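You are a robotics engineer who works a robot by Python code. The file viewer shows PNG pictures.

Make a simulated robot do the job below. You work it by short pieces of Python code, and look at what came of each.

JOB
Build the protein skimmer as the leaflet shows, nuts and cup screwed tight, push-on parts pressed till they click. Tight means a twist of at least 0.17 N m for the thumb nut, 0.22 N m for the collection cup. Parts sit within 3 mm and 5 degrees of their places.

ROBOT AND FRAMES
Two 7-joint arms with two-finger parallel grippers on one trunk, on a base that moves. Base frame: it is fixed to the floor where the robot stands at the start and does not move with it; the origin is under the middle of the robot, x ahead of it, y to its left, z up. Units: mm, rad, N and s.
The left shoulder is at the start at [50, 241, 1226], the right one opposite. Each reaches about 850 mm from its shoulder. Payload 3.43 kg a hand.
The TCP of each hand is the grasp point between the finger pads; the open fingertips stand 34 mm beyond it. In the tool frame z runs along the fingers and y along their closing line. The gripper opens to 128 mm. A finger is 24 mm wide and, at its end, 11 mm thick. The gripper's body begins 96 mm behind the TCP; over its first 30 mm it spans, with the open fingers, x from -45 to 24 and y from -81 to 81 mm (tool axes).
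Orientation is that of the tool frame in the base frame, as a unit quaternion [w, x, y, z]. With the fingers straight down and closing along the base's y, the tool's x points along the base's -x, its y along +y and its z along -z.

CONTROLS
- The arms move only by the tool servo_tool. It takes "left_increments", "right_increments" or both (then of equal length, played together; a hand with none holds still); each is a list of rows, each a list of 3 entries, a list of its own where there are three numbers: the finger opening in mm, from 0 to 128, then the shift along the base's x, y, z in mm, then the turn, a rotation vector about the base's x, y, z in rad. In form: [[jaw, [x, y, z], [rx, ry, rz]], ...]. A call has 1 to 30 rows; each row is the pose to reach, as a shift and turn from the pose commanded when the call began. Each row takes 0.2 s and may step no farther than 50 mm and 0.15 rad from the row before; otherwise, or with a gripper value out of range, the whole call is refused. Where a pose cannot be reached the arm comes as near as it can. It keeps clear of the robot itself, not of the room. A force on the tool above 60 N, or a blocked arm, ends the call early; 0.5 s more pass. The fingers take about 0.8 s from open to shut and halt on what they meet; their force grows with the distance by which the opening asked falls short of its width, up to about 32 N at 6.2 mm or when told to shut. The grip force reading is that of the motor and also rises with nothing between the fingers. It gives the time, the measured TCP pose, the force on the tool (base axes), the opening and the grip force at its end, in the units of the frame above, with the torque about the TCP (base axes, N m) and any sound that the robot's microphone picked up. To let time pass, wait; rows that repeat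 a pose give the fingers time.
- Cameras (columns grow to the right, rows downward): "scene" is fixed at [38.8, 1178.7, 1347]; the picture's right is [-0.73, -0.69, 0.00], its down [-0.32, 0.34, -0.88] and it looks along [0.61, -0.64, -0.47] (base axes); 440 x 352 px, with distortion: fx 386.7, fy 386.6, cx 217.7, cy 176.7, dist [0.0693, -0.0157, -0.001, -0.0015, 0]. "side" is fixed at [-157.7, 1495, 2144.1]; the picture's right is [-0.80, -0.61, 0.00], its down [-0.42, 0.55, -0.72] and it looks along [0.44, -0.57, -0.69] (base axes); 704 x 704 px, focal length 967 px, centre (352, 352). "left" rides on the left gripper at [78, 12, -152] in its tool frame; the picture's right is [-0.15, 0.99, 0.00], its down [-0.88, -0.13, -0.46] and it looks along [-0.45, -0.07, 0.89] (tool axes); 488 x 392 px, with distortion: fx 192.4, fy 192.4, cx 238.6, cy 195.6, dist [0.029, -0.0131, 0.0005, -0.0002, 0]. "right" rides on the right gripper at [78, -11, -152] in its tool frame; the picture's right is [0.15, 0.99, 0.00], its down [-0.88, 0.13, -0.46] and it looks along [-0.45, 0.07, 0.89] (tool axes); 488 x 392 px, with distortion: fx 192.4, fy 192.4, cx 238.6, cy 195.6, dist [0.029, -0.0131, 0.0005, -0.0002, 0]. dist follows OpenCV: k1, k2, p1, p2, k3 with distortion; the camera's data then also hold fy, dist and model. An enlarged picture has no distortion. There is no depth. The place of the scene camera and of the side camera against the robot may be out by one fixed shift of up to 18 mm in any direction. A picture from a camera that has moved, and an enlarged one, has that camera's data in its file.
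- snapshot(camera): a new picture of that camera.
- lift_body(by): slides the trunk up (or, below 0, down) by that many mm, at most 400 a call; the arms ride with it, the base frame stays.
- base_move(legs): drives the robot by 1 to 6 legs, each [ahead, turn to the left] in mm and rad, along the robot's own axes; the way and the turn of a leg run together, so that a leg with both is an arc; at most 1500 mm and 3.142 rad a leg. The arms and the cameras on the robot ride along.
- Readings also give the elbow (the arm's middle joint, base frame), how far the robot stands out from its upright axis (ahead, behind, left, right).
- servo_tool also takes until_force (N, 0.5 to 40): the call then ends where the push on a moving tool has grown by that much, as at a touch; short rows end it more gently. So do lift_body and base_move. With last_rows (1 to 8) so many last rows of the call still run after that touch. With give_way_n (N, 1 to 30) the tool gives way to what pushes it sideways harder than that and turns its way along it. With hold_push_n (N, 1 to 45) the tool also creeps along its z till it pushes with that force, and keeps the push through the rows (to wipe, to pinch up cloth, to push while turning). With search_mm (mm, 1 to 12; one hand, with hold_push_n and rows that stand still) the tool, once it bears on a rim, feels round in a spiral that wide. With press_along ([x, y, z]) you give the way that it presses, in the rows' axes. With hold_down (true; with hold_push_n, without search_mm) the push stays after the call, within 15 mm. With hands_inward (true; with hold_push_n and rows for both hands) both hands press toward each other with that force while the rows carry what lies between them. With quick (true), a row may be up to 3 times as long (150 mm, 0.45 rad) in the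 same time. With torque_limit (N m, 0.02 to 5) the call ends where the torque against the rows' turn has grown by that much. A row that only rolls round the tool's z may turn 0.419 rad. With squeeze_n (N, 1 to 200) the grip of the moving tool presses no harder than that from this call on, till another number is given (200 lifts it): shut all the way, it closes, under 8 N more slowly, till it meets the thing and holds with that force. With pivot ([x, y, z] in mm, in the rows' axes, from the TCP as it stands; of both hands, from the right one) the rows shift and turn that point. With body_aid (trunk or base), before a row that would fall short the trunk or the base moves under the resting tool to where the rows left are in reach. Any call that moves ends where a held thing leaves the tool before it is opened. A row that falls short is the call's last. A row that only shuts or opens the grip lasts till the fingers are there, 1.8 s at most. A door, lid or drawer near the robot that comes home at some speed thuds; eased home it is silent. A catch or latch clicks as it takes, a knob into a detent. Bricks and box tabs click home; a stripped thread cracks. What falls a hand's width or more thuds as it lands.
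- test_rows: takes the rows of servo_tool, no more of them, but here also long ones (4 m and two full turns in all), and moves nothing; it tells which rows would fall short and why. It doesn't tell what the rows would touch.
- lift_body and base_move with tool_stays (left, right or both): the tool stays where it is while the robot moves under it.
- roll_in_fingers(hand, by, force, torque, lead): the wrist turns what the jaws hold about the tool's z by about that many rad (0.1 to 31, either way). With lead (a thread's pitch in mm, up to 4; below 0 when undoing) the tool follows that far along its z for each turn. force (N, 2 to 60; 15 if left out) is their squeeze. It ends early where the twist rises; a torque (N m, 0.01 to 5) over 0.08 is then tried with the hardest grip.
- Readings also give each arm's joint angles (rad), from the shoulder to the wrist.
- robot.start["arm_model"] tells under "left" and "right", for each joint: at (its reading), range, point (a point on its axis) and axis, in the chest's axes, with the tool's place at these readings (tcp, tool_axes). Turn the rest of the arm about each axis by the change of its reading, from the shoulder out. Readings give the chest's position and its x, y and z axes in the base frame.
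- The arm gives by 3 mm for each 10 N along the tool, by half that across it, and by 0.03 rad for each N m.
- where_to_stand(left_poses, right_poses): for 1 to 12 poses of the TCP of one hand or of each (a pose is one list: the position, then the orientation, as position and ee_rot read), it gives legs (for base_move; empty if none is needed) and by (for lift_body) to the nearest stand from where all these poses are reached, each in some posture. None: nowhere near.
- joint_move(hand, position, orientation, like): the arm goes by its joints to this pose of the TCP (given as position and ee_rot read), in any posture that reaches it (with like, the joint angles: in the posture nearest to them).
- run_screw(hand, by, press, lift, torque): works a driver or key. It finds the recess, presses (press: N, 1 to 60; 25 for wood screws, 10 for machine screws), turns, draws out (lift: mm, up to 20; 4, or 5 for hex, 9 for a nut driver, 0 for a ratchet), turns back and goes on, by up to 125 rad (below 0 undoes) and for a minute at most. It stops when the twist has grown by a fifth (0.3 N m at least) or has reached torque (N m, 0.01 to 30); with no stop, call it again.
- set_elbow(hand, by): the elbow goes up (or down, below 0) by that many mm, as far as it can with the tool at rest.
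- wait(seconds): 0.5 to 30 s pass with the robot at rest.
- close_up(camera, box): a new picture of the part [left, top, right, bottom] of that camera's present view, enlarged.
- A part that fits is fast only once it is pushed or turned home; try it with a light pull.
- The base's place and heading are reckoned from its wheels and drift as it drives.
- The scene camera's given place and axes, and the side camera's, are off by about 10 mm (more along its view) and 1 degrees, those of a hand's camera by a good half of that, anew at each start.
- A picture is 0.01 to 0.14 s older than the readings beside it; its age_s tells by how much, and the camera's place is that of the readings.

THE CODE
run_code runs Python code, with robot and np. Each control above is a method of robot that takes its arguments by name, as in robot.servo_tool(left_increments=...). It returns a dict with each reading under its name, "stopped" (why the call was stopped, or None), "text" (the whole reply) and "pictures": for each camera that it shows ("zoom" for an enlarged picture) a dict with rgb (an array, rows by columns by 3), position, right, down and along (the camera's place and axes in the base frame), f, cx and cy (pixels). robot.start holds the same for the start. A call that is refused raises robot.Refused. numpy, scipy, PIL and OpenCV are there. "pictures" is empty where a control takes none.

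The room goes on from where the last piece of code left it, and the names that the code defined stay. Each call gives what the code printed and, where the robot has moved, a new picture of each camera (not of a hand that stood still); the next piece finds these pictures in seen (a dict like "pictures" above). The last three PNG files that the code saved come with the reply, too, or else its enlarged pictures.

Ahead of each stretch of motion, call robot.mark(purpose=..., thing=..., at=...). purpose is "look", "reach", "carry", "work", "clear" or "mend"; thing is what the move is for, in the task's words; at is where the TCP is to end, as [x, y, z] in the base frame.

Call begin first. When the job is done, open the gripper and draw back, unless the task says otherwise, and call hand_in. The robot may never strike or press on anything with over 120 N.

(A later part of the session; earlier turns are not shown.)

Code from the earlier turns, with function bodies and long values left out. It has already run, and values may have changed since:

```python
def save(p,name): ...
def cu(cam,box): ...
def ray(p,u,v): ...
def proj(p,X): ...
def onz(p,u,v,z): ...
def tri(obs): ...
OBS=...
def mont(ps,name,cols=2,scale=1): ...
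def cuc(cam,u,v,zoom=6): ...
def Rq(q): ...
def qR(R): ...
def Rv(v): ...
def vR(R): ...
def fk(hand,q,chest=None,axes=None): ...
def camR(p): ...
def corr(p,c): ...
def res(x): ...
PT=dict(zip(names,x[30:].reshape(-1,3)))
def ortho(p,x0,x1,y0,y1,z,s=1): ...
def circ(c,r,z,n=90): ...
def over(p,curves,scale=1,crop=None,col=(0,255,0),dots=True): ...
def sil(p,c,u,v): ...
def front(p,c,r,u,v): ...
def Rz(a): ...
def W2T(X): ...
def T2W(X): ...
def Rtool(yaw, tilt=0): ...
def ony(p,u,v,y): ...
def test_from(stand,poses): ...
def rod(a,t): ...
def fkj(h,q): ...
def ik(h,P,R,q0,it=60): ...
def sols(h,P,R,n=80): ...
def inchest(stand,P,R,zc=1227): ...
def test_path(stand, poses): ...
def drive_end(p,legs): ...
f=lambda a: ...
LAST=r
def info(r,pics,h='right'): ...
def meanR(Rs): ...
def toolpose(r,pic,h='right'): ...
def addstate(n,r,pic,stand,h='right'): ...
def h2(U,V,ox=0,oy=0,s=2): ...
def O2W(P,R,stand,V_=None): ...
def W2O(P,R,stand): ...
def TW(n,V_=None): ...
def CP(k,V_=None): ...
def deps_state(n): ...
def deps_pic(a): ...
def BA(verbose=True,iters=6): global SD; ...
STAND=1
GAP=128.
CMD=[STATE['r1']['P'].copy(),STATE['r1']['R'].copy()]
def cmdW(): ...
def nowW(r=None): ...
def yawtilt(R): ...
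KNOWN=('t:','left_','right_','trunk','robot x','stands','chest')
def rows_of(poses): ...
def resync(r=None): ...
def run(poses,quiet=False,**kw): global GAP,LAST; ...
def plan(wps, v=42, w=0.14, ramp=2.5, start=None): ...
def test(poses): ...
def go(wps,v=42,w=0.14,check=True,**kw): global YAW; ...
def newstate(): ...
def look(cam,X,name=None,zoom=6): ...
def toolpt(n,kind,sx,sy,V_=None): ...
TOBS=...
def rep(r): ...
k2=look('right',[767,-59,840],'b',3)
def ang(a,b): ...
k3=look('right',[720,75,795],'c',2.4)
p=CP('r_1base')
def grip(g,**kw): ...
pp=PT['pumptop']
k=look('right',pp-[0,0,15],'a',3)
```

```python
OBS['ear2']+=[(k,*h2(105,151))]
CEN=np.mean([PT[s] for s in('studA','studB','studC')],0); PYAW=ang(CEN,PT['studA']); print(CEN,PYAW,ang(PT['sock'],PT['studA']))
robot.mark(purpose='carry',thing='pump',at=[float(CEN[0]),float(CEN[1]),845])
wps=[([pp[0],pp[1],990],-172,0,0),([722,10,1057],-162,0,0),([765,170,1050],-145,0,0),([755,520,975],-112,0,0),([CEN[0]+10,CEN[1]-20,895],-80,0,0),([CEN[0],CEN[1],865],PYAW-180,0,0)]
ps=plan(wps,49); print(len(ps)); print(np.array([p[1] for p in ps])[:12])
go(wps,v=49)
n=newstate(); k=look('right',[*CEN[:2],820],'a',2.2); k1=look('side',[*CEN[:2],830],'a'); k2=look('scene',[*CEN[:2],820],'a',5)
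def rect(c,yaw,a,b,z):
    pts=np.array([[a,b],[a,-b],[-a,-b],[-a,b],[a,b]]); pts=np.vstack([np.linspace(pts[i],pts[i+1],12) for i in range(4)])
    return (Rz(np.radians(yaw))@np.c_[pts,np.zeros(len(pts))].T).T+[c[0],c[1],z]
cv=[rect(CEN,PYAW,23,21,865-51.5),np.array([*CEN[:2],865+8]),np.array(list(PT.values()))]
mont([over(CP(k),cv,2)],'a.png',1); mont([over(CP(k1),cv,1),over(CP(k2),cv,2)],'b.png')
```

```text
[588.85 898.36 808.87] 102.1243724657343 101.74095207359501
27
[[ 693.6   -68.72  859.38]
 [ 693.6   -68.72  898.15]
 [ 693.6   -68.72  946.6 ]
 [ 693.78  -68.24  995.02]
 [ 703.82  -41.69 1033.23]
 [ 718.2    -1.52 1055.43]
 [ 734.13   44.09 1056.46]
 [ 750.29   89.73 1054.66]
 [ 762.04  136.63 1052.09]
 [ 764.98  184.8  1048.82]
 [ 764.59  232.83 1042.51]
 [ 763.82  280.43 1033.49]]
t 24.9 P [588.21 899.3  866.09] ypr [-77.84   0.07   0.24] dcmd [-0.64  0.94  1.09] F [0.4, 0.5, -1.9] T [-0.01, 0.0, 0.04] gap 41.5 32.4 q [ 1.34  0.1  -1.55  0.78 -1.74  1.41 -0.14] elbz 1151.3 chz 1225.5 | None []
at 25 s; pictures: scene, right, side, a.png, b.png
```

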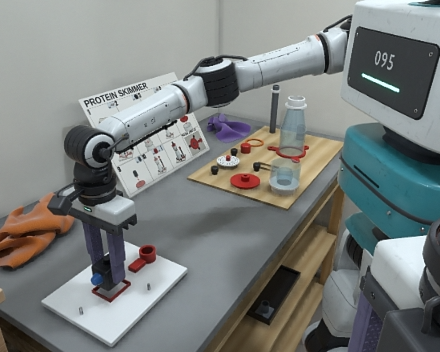

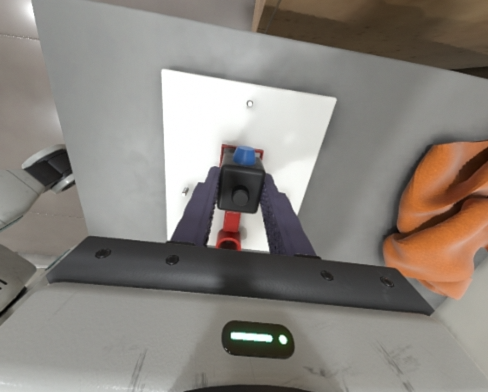

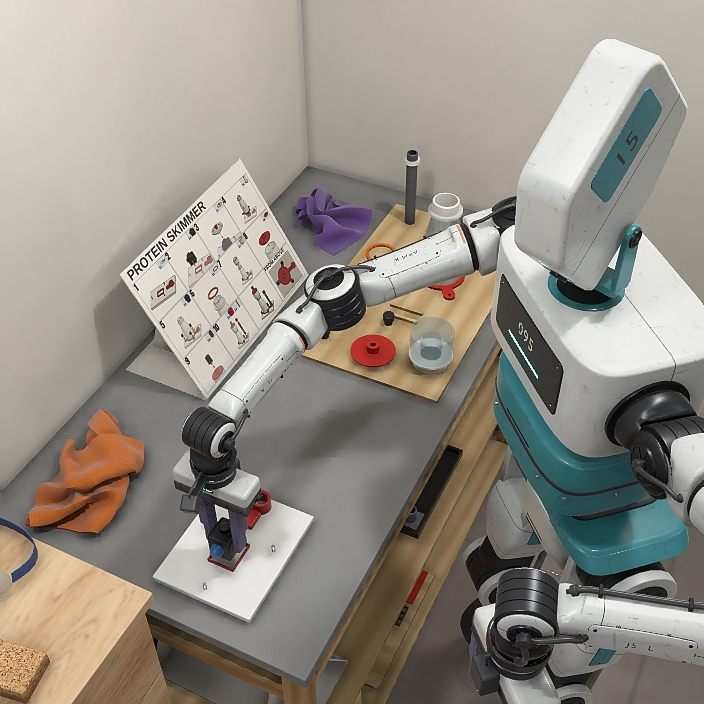

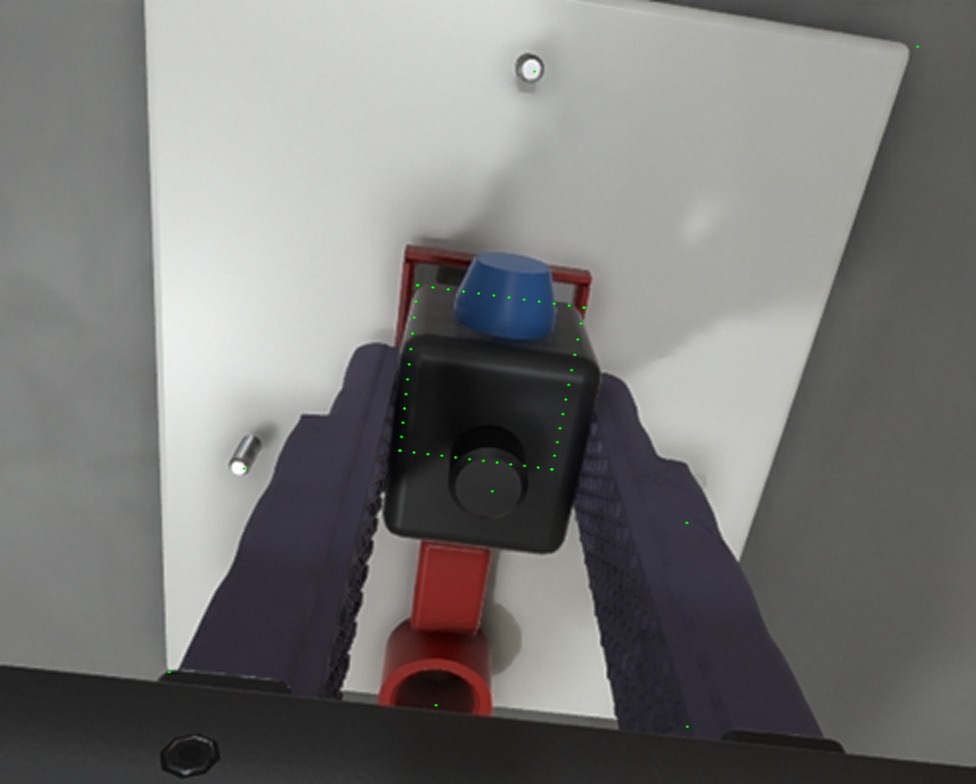

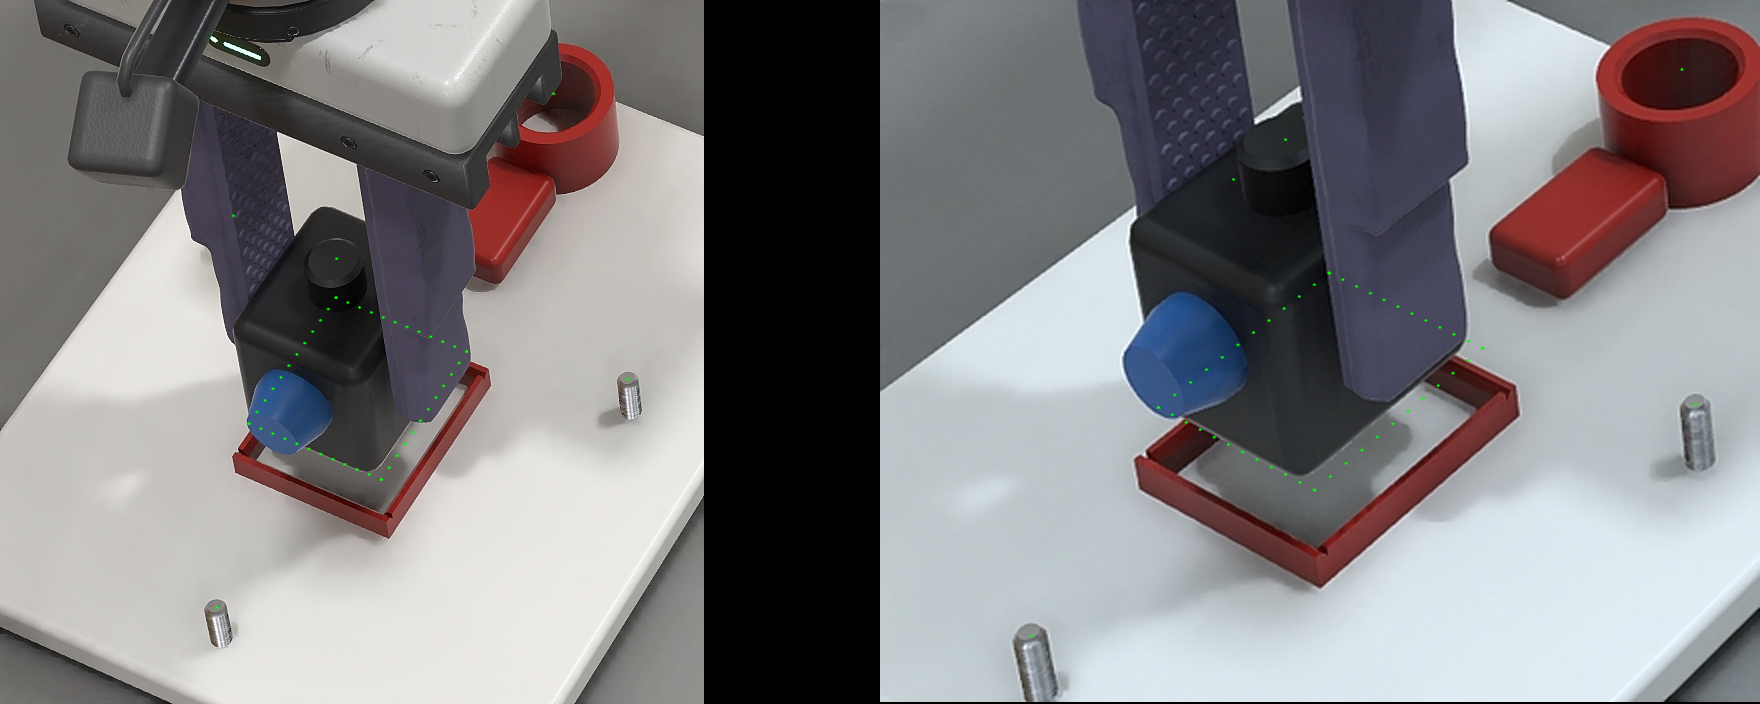

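```python
OBS['studA']+=[(k,*h2(530.5,69))]; OBS['studC']+=[(k,*h2(239,467.5))]
TOBS+=[(k1,n,'rs2',1,1,71.5,31),(k1,n,'rs1',1,-1,348.5,142.5),(k1,n,'rs2',1,-1,431.5,176.5)]
BA(('stand','right',n,'studA','studB','studC'),4)
CEN=np.mean([PT[s] for s in('studA','studB','studC')],0); print(CEN)
P,R=TW(n); print(P,yawtilt(R),cmdW()[0])
X,e=tri([(CP(k),*h2(488.5,485)),(CP(k1),333.5,260),(CP(k2),*h2(1278,139,880))]); print(X,e,R.T@(X-P))
```

```text
cost 63.2 bad []
('cam', 'right') [ 0.98 -1.74 -4.29 -3.91 -4.93  7.84] +- [0.36 0.17 0.72 0.79 1.06 1.05]
('pt', 'studA') [572.99 970.8  809.34] +- [1.07 0.87 0.93]
('pt', 'studB') [658.88 875.3  809.29] +- [1.08 0.86 0.93]
('pt', 'studC') [533.71 848.97 809.32] +- [0.94 0.77 0.91]
('stand', 1) [-3.2  -3.94  8.81] +- [0.63 0.86 1.33]
('st', 'r5') [ 0.36  0.05 -0.07 -0.26 -0.01  0.12] +- [0.39 0.4  0.43 1.12 1.14 1.15]
[588.53 898.35 809.32]
[588.47 899.22 865.81] (np.float64(-77.88), np.float64(0.11), np.float64(0.28)) [589.11 898.35 865.  ]
[588.1  900.01 874.6 ] [np.float64(0.20397449594654554), np.float64(0.21531117456978724), np.float64(0.024406591554127128)] [ 0.84 -0.16 -8.79]
at 25 s; pictures: none, as the robot has not moved
```

```python
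def rel(d,n=1,gap=None,rv=None,start=None):
    P,R=start or cmdW(); g=GAP if gap is None else gap
    return [(g,P+np.array(d,float)*(i+1)/n,(Rv(np.array(rv)*(i+1)/n) if rv is not None else np.eye(3))@R) for i in range(n)]
def seq(*segs):
    out=[]; s=cmdW(); g=GAP
    for sg in segs:
        d,n=sg[0],sg[1]; g=sg[2] if len(sg)>2 and sg[2] is not None else g
        out+=rel(d,n,g,sg[3] if len(sg)>3 else None,s); s=out[-1][1:]
    return out
r=run(seq(([0.2,-1.5,-7],2),([0,0,-18],8)),until_force=6)
```

```text
t 26.8 P [588.03 896.06 854.59] ypr [-77.85   0.17   0.06] dcmd [-1.28 -0.8  14.59] F [0.0, -0.5, 0.6] T [-0.08, 0.06, -0.04] gap 41.5 31.8 q [ 1.32  0.1  -1.56  0.78 -1.74  1.39 -0.14] elbz 1148.7 chz 1225.4 | stopped in row 7 (right hand): the force on the tool changed by as much as was asked; the commanded pose now lies on the row's line, as far along as the tool got ["stopped in row 7 (right hand): the force on the tool changed by as much as was asked; the commanded pose now lies on the row's line, as far along as the tool got"]
at 27 s; pictures: scene, right, side
```

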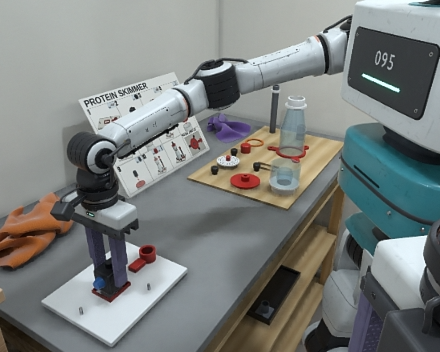

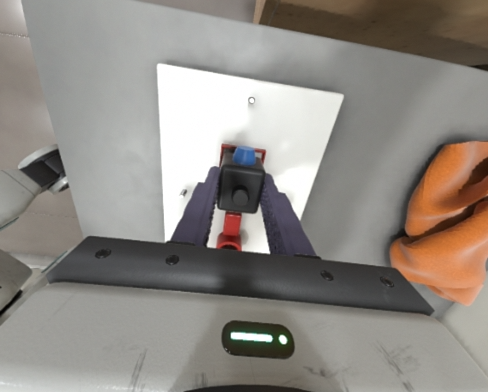

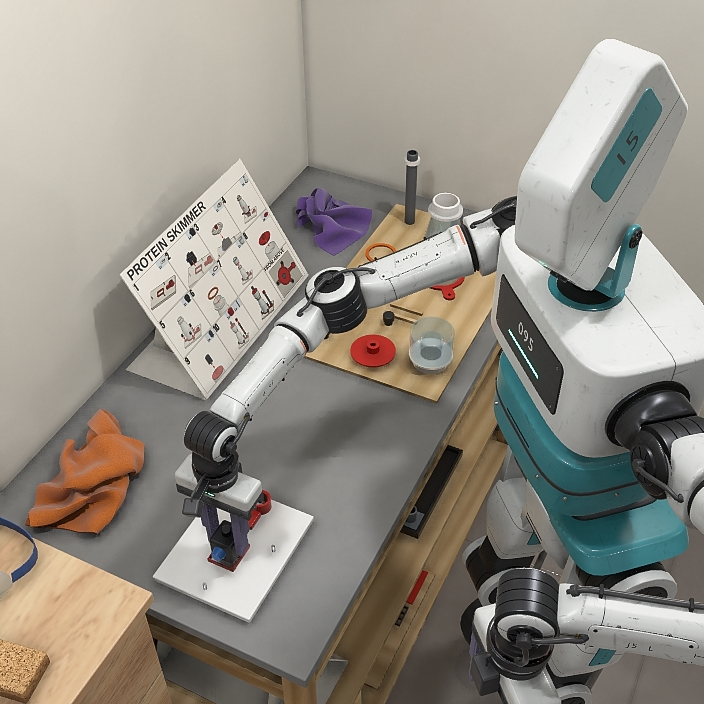

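```python
n=newstate(); k=look('right',[*CEN[:2],815],'a',4); k1=look('side',[*CEN[:2],820],'a'); k2=look('scene',[*CEN[:2],815],'a',6)
P,R=TW(n); print(P,yawtilt(R))
cv=[rect(CEN,PYAW,23,21,803),np.array([*CEN[:2],P[2]+8.8]),np.array(list(PT.values()))]
mont([over(CP(k),cv,2)],'a.png',1); mont([over(CP(k1),cv,2,([*CEN[:2],820],400)),over(CP(k2),cv,2)],'b.png')
```

```text
[587.66 895.92 854.65] (np.float64(-77.91), np.float64(0.16), np.float64(0.15))
at 27 s; pictures: a.png, b.png
```

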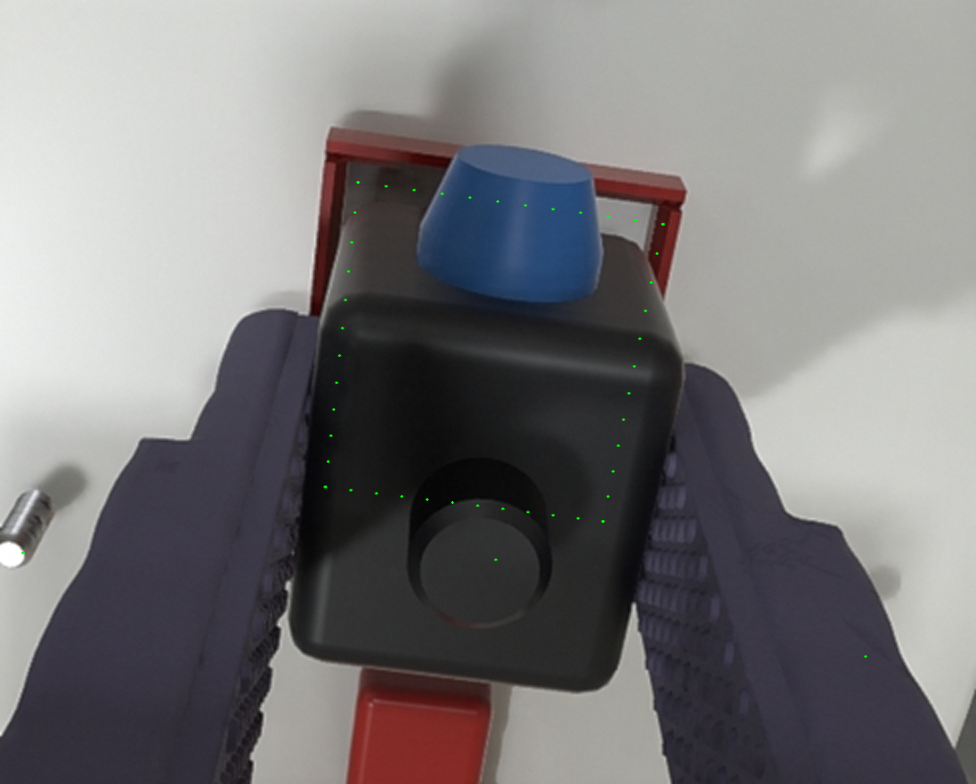

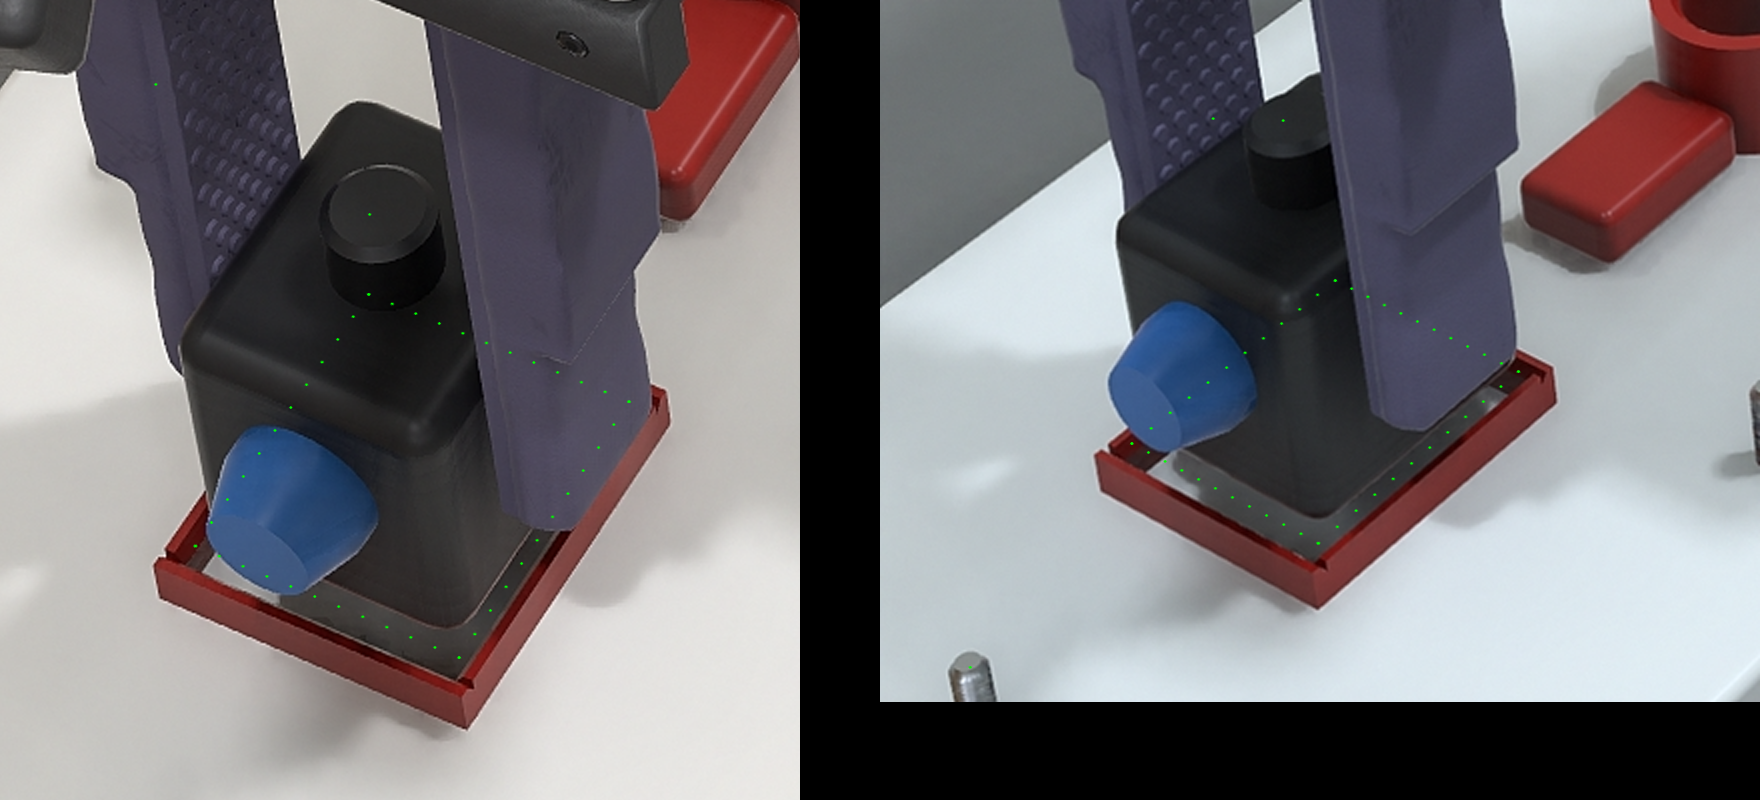

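```python
print(LAST['chest position'],LAST['robot x, y, heading'],LAST['chest axes'])
r=run(seq(([0.3,1.9,0.3],1),([0,0,-14],8)),until_force=8)
print(LAST['chest position'],LAST['robot x, y, heading'],LAST['chest axes'])
```

```text
[180.5, 468.7, 1225.4] [179.0, 465.4, 0.936] [[0.5922, 0.8058, 0.0001], [-0.8058, 0.5922, 0.0], [-0.0001, -0.0001, 1.0]]
t 29.3 P [586.83 898.73 846.01] ypr [-77.85  -0.06  -0.04] dcmd [-1.5   0.77  5.12] F [1.0, -0.4, 0.6] T [-0.01, -0.03, -0.02] gap 41.5 32.5 q [ 1.31  0.08 -1.56  0.74 -1.74  1.37 -0.16] elbz 1143.1 chz 1225.4 | stopped in row 9 (right hand): the force on the tool changed by as much as was asked; the commanded pose now lies on the row's line, as far along as the tool got ["stopped in row 9 (right hand): the force on the tool changed by as much as was asked; the commanded pose now lies on the row's line, as far along as the tool got"]
[180.5, 468.7, 1225.4] [179.0, 465.4, 0.936] [[0.5922, 0.8058, 0.0001], [-0.8058, 0.5922, -0.0001], [-0.0001, 0.0, 1.0]]
at 29 s; pictures: scene, right, side
```

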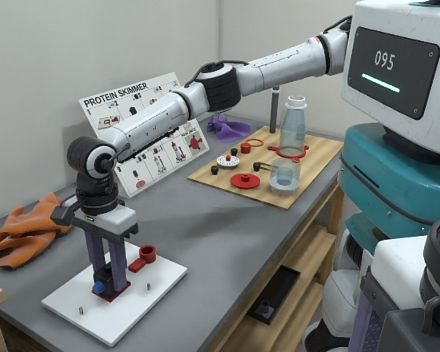

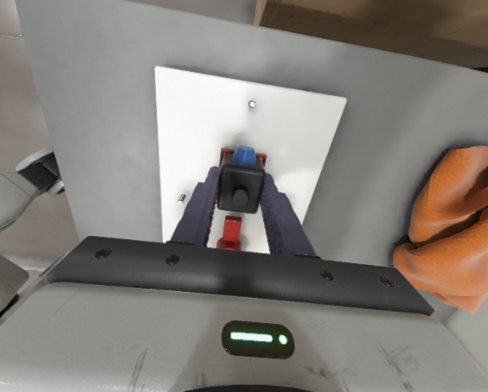

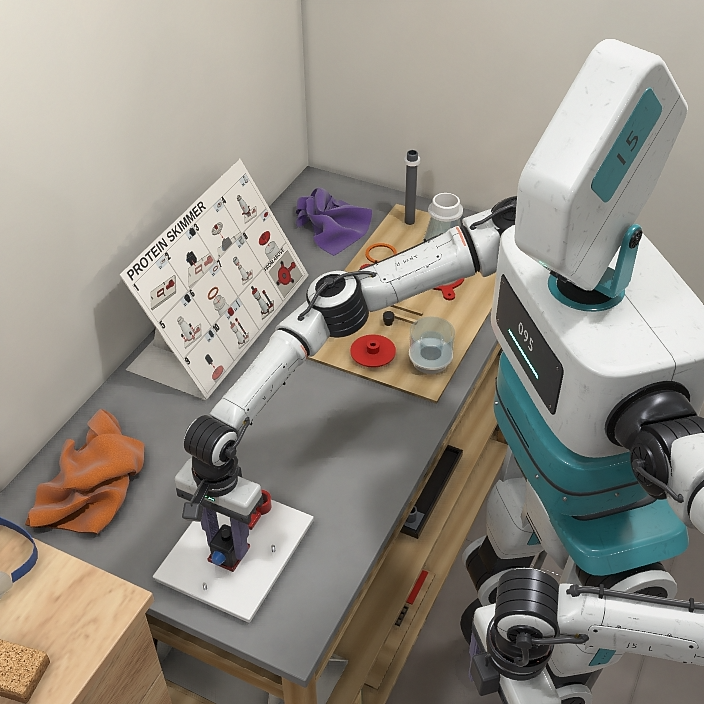

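```python
def rep(r):
    P,R=nowW(r)
    print('t',r['t'],'P',P,'ypr',np.array(yawtilt(R)),'dcmd',P-cmdW()[0],'F',r['right_ft_force'],'T',r['right_wrist_torque'],'gap',r['right_finger_gap'],r['right_finger_force'],'q',np.array(r['right_joint angles']),'elbz',r['right_elbow'][2],'chz',r['chest position'][2],'|',[l for l in r['text'].split('\n') if not l.startswith(KNOWN+('right joints allow',))])
robot.mark(purpose='work',thing='pump',at=[float(CEN[0]),float(CEN[1]),845])
r=run(seq(([0,0,0],6)),hold_push_n=22)
print(r['text'])
n=newstate(); k=look('right',[*CEN[:2],815],'a',2.2); k1=look('side',[*CEN[:2],810],'a'); k2=look('scene',[*CEN[:2],810],'a',5)
P,R=TW(n); print(P,yawtilt(R))
cv=[np.array([*CEN[:2],853.5]),np.array(list(PT.values()))]
mont([over(CP(k),cv,2)],'a.png',1); mont([over(CP(k1),cv,1),over(CP(k2),cv,2)],'b.png')
```

```text
t 30.6 P [587.04 898.91 846.4 ] ypr [-77.81  -0.05   0.07] dcmd [0.22 0.19 0.39] F [-0.5, -3.6, 21.0] T [-0.26, 0.06, 0.0] gap 41.5 31.7 q [ 1.31  0.07 -1.56  0.72 -1.74  1.37 -0.17] elbz 1144.3 chz 1225.8 | []
t: 30.6
left_position: [42.3, 989.0, 1063.0]
left_ee_rot: [0.0, -0.452, 0.892, 0.001]
left_ft_force: [1.3, 0.0, 0.5]
left_mean force: [-0.26, 0.05, 0.0]
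left_wrist_torque: [0.01, 0.03, -0.05]
left_finger_gap: 127.9
left_finger_force: 0.1
left_joint angles: [0.068, 1.803, 0.035, 2.066, 1.826, -1.552, 0.489]
left_elbow: [-219.2, 844.5, 1299.8]
right_position: [594.1, 899.6, 846.3]
right_ee_rot: [0.0, 0.632, 0.775, 0.0]
right_ft_force: [-0.5, -3.6, 21.0]
right_mean force: [-0.73, -2.45, 15.83]
right_wrist_torque: [-0.26, 0.06, 0.0]
right_finger_gap: 41.5
right_finger_force: 31.7
right_joint angles: [1.306, 0.073, -1.559, 0.721, -1.742, 1.368, -0.175]
right_elbow: [585.7, 607.0, 1144.3]
right joints allow a turn about the tool's z of: [3.142, -2.793]
trunk travel left (down, up): [-397.0, 4.0]
robot x, y, heading: [179.0, 465.4, 0.936]
stands out: [656.0, 280.0, 611.0, 306.0]
chest position: [178.8, 467.0, 1225.8]
chest axes: [[0.5922, 0.8058, 0.0023], [-0.8058, 0.5922, -0.0001], [-0.0015, -0.0017, 1.0]]
[587.14 898.83 846.5 ] (np.float64(-77.82), np.float64(-0.02), np.float64(0.13))
at 31 s; pictures: scene, side, a.png, b.png
```

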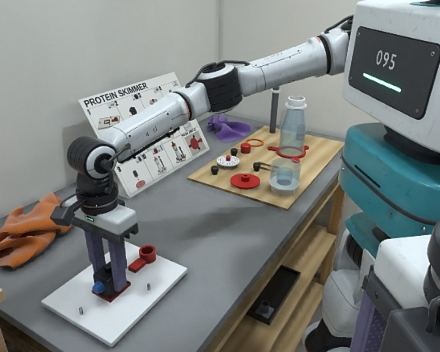

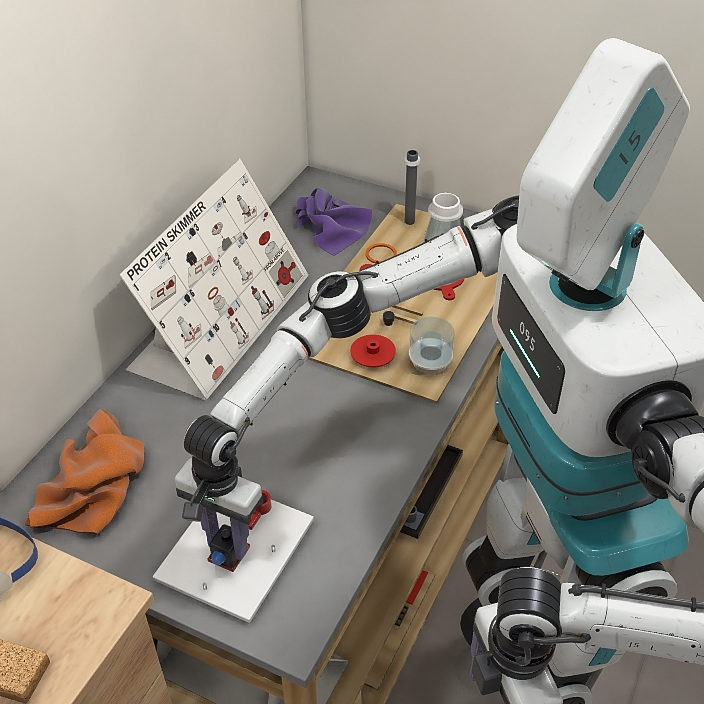

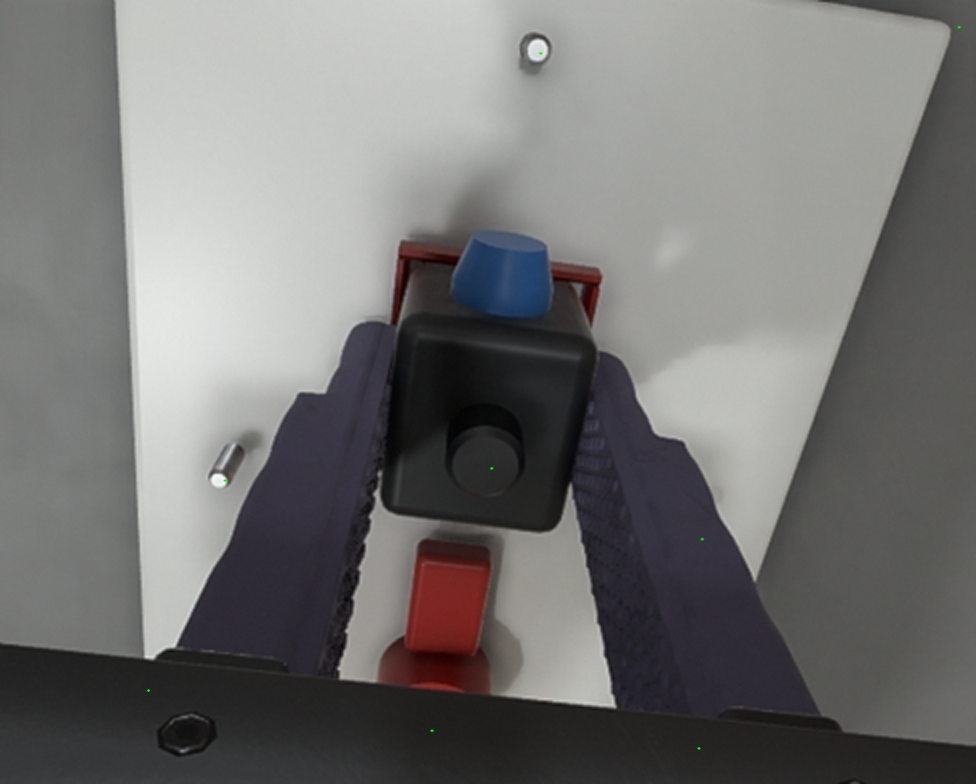

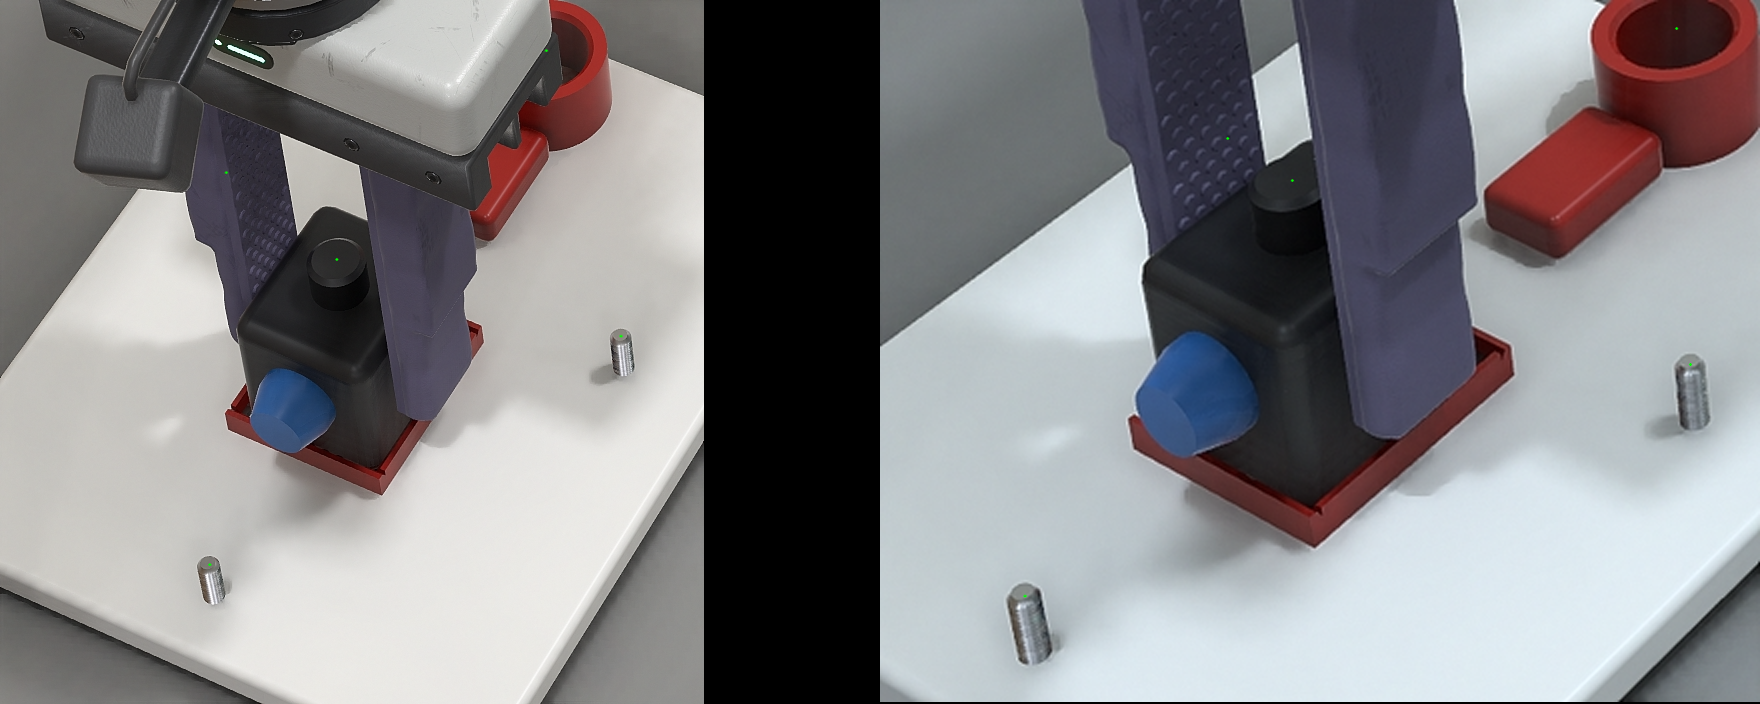

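```python
robot.mark(purpose='clear',thing='pump',at=[float(CEN[0]),float(CEN[1]),910])
run(seq(([0,0,2],1,58),([0,0,0],2,58)))
d=PT['diff']
robot.mark(purpose='reach',thing='diffuser plate',at=[float(d[0]),float(d[1]),844])
P=cmdW()[0]
go([([P[0],P[1],900],-78,0,58),([640,780,945],-78,0,50),([790,370,920],-78,0,40),([d[0],d[1],872],-78,0,40)],v=48)
n=newstate(); k=look('right',d-[0,0,10],'a',3); k1=look('side',d,'a'); k2=look('scene',d,'a',6)
P,R=TW(n); print(P,yawtilt(R))
tp=np.array([toolpt(n,kk,a,b) for kk in('tip',) for a in(-1,1) for b in(-1,1)])
cv=[np.array(list(PT.values())),circ(d,37.7,808.5),circ(d,8,808.5,20),tp]
mont([over(CP(k),cv,2)],'a.png',1); mont([over(CP(k1),cv,1),over(CP(k2),cv,2)],'b.png')
```

```text
t 31.4 P [588.35 898.65 837.68] ypr [-77.81  -0.1    0.09] dcmd [  1.31  -0.26 -10.72] F [0.3, 0.1, 0.5] T [0.01, 0.0, 0.04] gap 57.4 0.1 q [ 1.29  0.07 -1.56  0.72 -1.75  1.35 -0.17] elbz 1140.4 chz 1225.2 | []
t 35.3 P [813.84 307.98 861.44] ypr [-77.73  -0.21   0.06] dcmd [  2.89  -1.36 -10.56] F [0.1, 0.3, -0.5] T [-0.01, -0.02, -0.02] gap 40.4 0.1 q [ 1.24  1.84 -1.75  1.69 -1.53  1.05 -1.01] elbz 1246.0 chz 1227.0 | []
[813.77 308.09 861.8 ] (np.float64(-77.73), np.float64(-0.16), np.float64(0.1))
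at 35 s; pictures: scene, right, side, a.png, b.png
```

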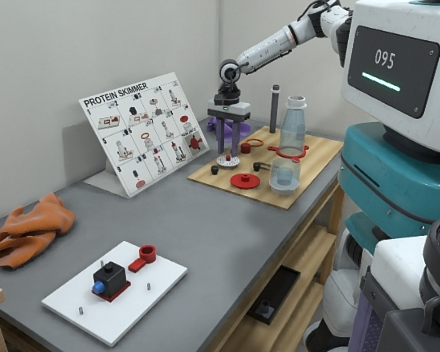

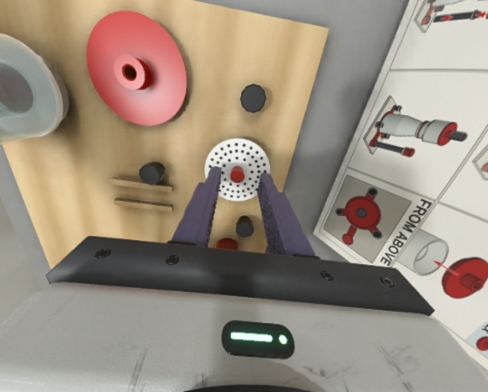

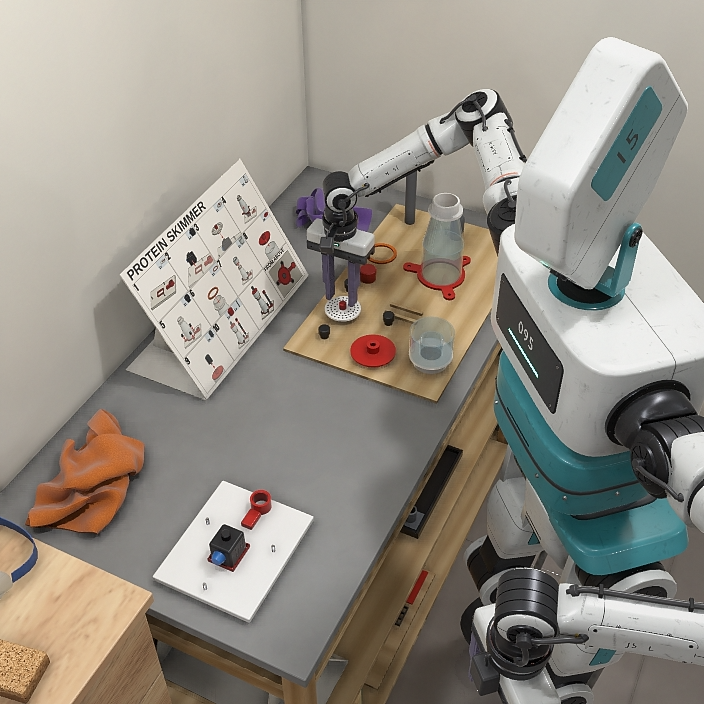

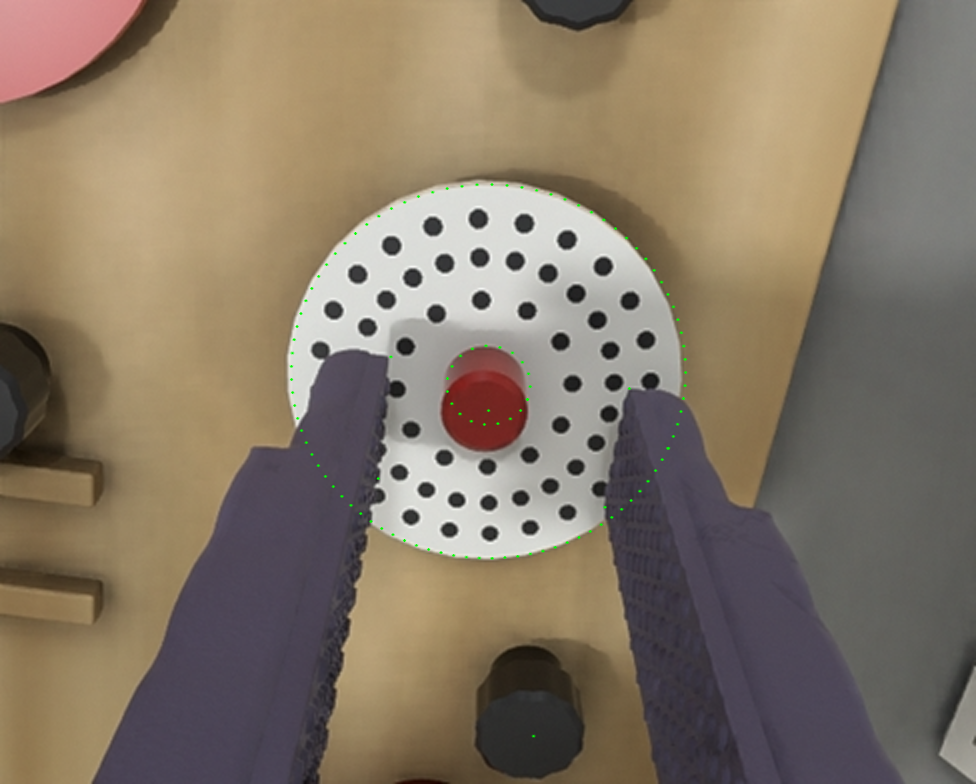

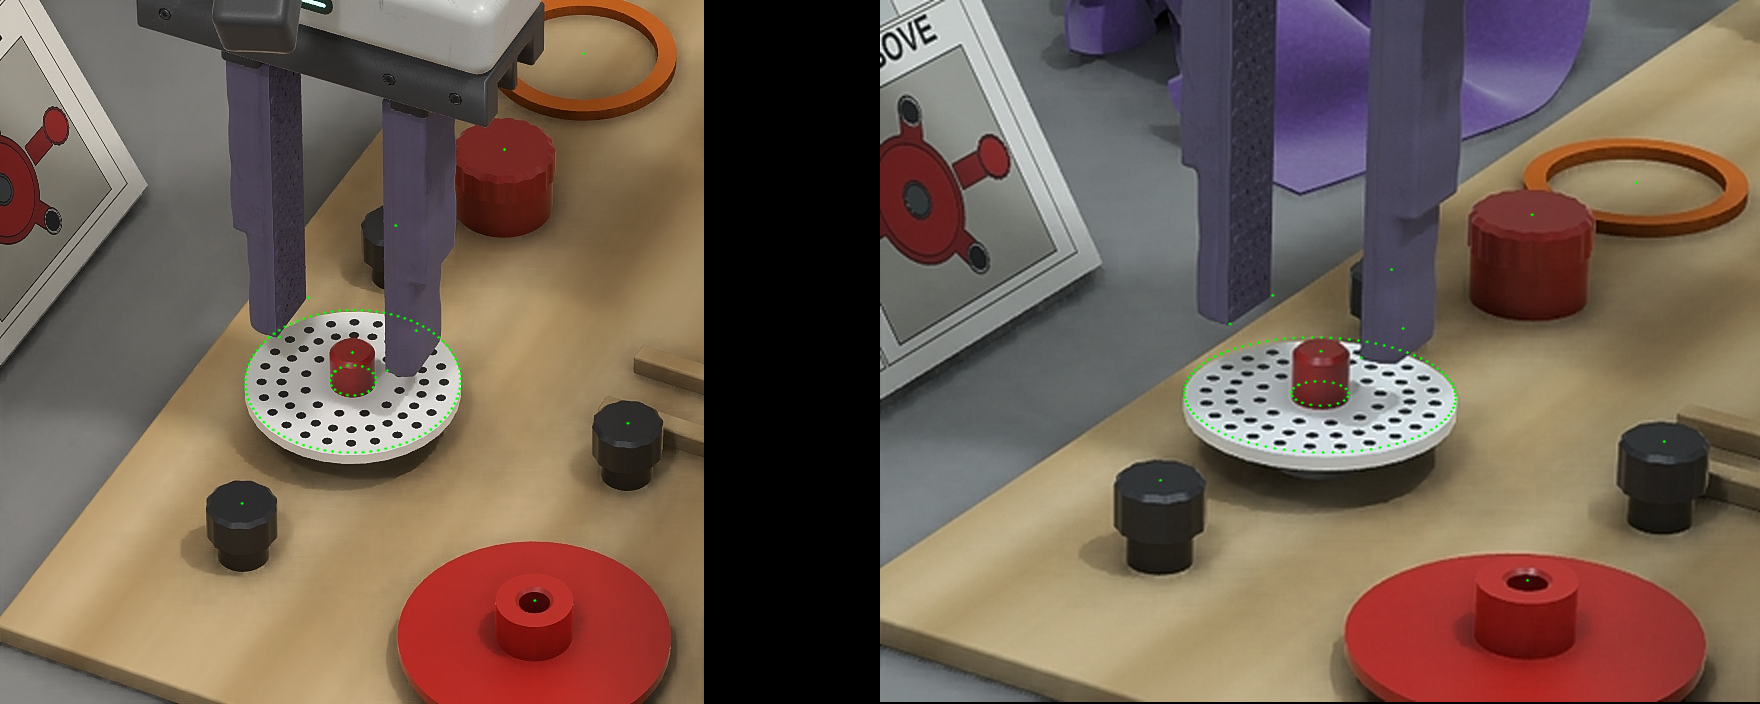

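```python
OBS['diff']+=[(k,*h2(484.5,412))]; OBS['nut2']+=[(k,*h2(529,735))]
TOBS+=[(k1,n,'rs2',1,1,165,14),(k1,n,'rs1',1,-1,389,79),(k1,n,'rs2',1,-1,455.5,99)]
BA(('stand',n,'diff'),3)
def sync(n,w=1.0):
    P,R=W2O(*TW(n),STAND); CMD[0]=CMD[0]+w*(P-CMD[0]); CMD[1]=Rv(0.3*vR(R@CMD[1].T))@CMD[1]
def run(poses,quiet=False,**kw):
    global LAST,GAP
    for i in range(0,len(poses),30):
        ch=poses[i:i+30]; path=np.array([CMD[0]]+[W2O(p[1],p[2],STAND)[0] for p in ch])
        r=robot.servo_tool(right_increments=rows_of(ch),**kw); LAST=r; GAP=ch[-1][0]
        CMD[0],CMD[1]=W2O(ch[-1][1],ch[-1][2],STAND)
        P,R=toolpose(r,None); F=np.array(r['right_ft_force'])
        if 'hold_push_n' in kw or 'give_way_n' in kw:
            z=P[2]-0.45*max(F[2],0)
            CMD[0]=np.r_[(P if ('search_mm' in kw or 'give_way_n' in kw or r['stopped']) else CMD[0])[:2],z]
        elif r['stopped']:
            D=np.vstack([np.linspace(path[j],path[j+1],40) for j in range(len(path)-1)])
            CMD[0]=D[np.argmin(np.linalg.norm(D-P,axis=1))]
        if np.linalg.norm(vR(R@CMD[1].T))>0.02 and (r['stopped'] or 'give_way_n' in kw): CMD[1]=R
        if not quiet: rep(r)
        if r['stopped']: break
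    return r
sync(n); d=PT['diff']
go([([d[0],d[1],852],-78,0,34),([d[0],d[1],843.8],-78,0,30)],v=12,check=False)
grip(0)
n=newstate(); k=look('right',d-[0,0,10],'a',3); k1=look('side',d,'a'); k2=look('scene',d,'a',6)
P,R=TW(n); print(P,yawtilt(R))
cv=[np.array(list(PT.values())),circ(d,37.7,808.5),circ(d,8,808.5,20)]
mont([over(CP(k),cv,2),over(CP(k2),cv,2)],'a.png')
```

```text
cost 65.1 bad []
('pt', 'diff') [810.95 309.25 821.38] +- [0.65 0.83 0.93]
('stand', 1) [-3.11 -3.96  8.96] +- [0.62 0.85 1.32]
('st', 'r8') [ 0.36  0.28 -0.03 -0.13 -0.07  0.1 ] +- [0.34 0.36 0.4  1.12 1.13 1.17]
t 36.3 P [809.9  309.87 842.46] ypr [-78.14  -0.2    0.05] dcmd [-1.05  0.62 -1.34] F [-0.3, 0.1, -0.4] T [-0.01, -0.02, -0.02] gap 29.6 0.0 q [ 1.21  1.81 -1.79  1.68 -1.54  0.99 -0.98] elbz 1243.3 chz 1227.0 | []
t 37.1 P [809.85 309.77 842.46] ypr [-78.14  -0.2    0.05] dcmd [-1.1   0.52 -1.34] F [-1.0, -0.4, -0.2] T [0.01, 0.0, 0.02] gap 14.3 31.9 q [ 1.21  1.81 -1.79  1.68 -1.54  0.99 -0.98] elbz 1243.3 chz 1227.0 | []
[809.62 309.52 842.27] (np.float64(-78.15), np.float64(-0.19), np.float64(0.11))
at 37 s; pictures: scene, right, side, a.png
```

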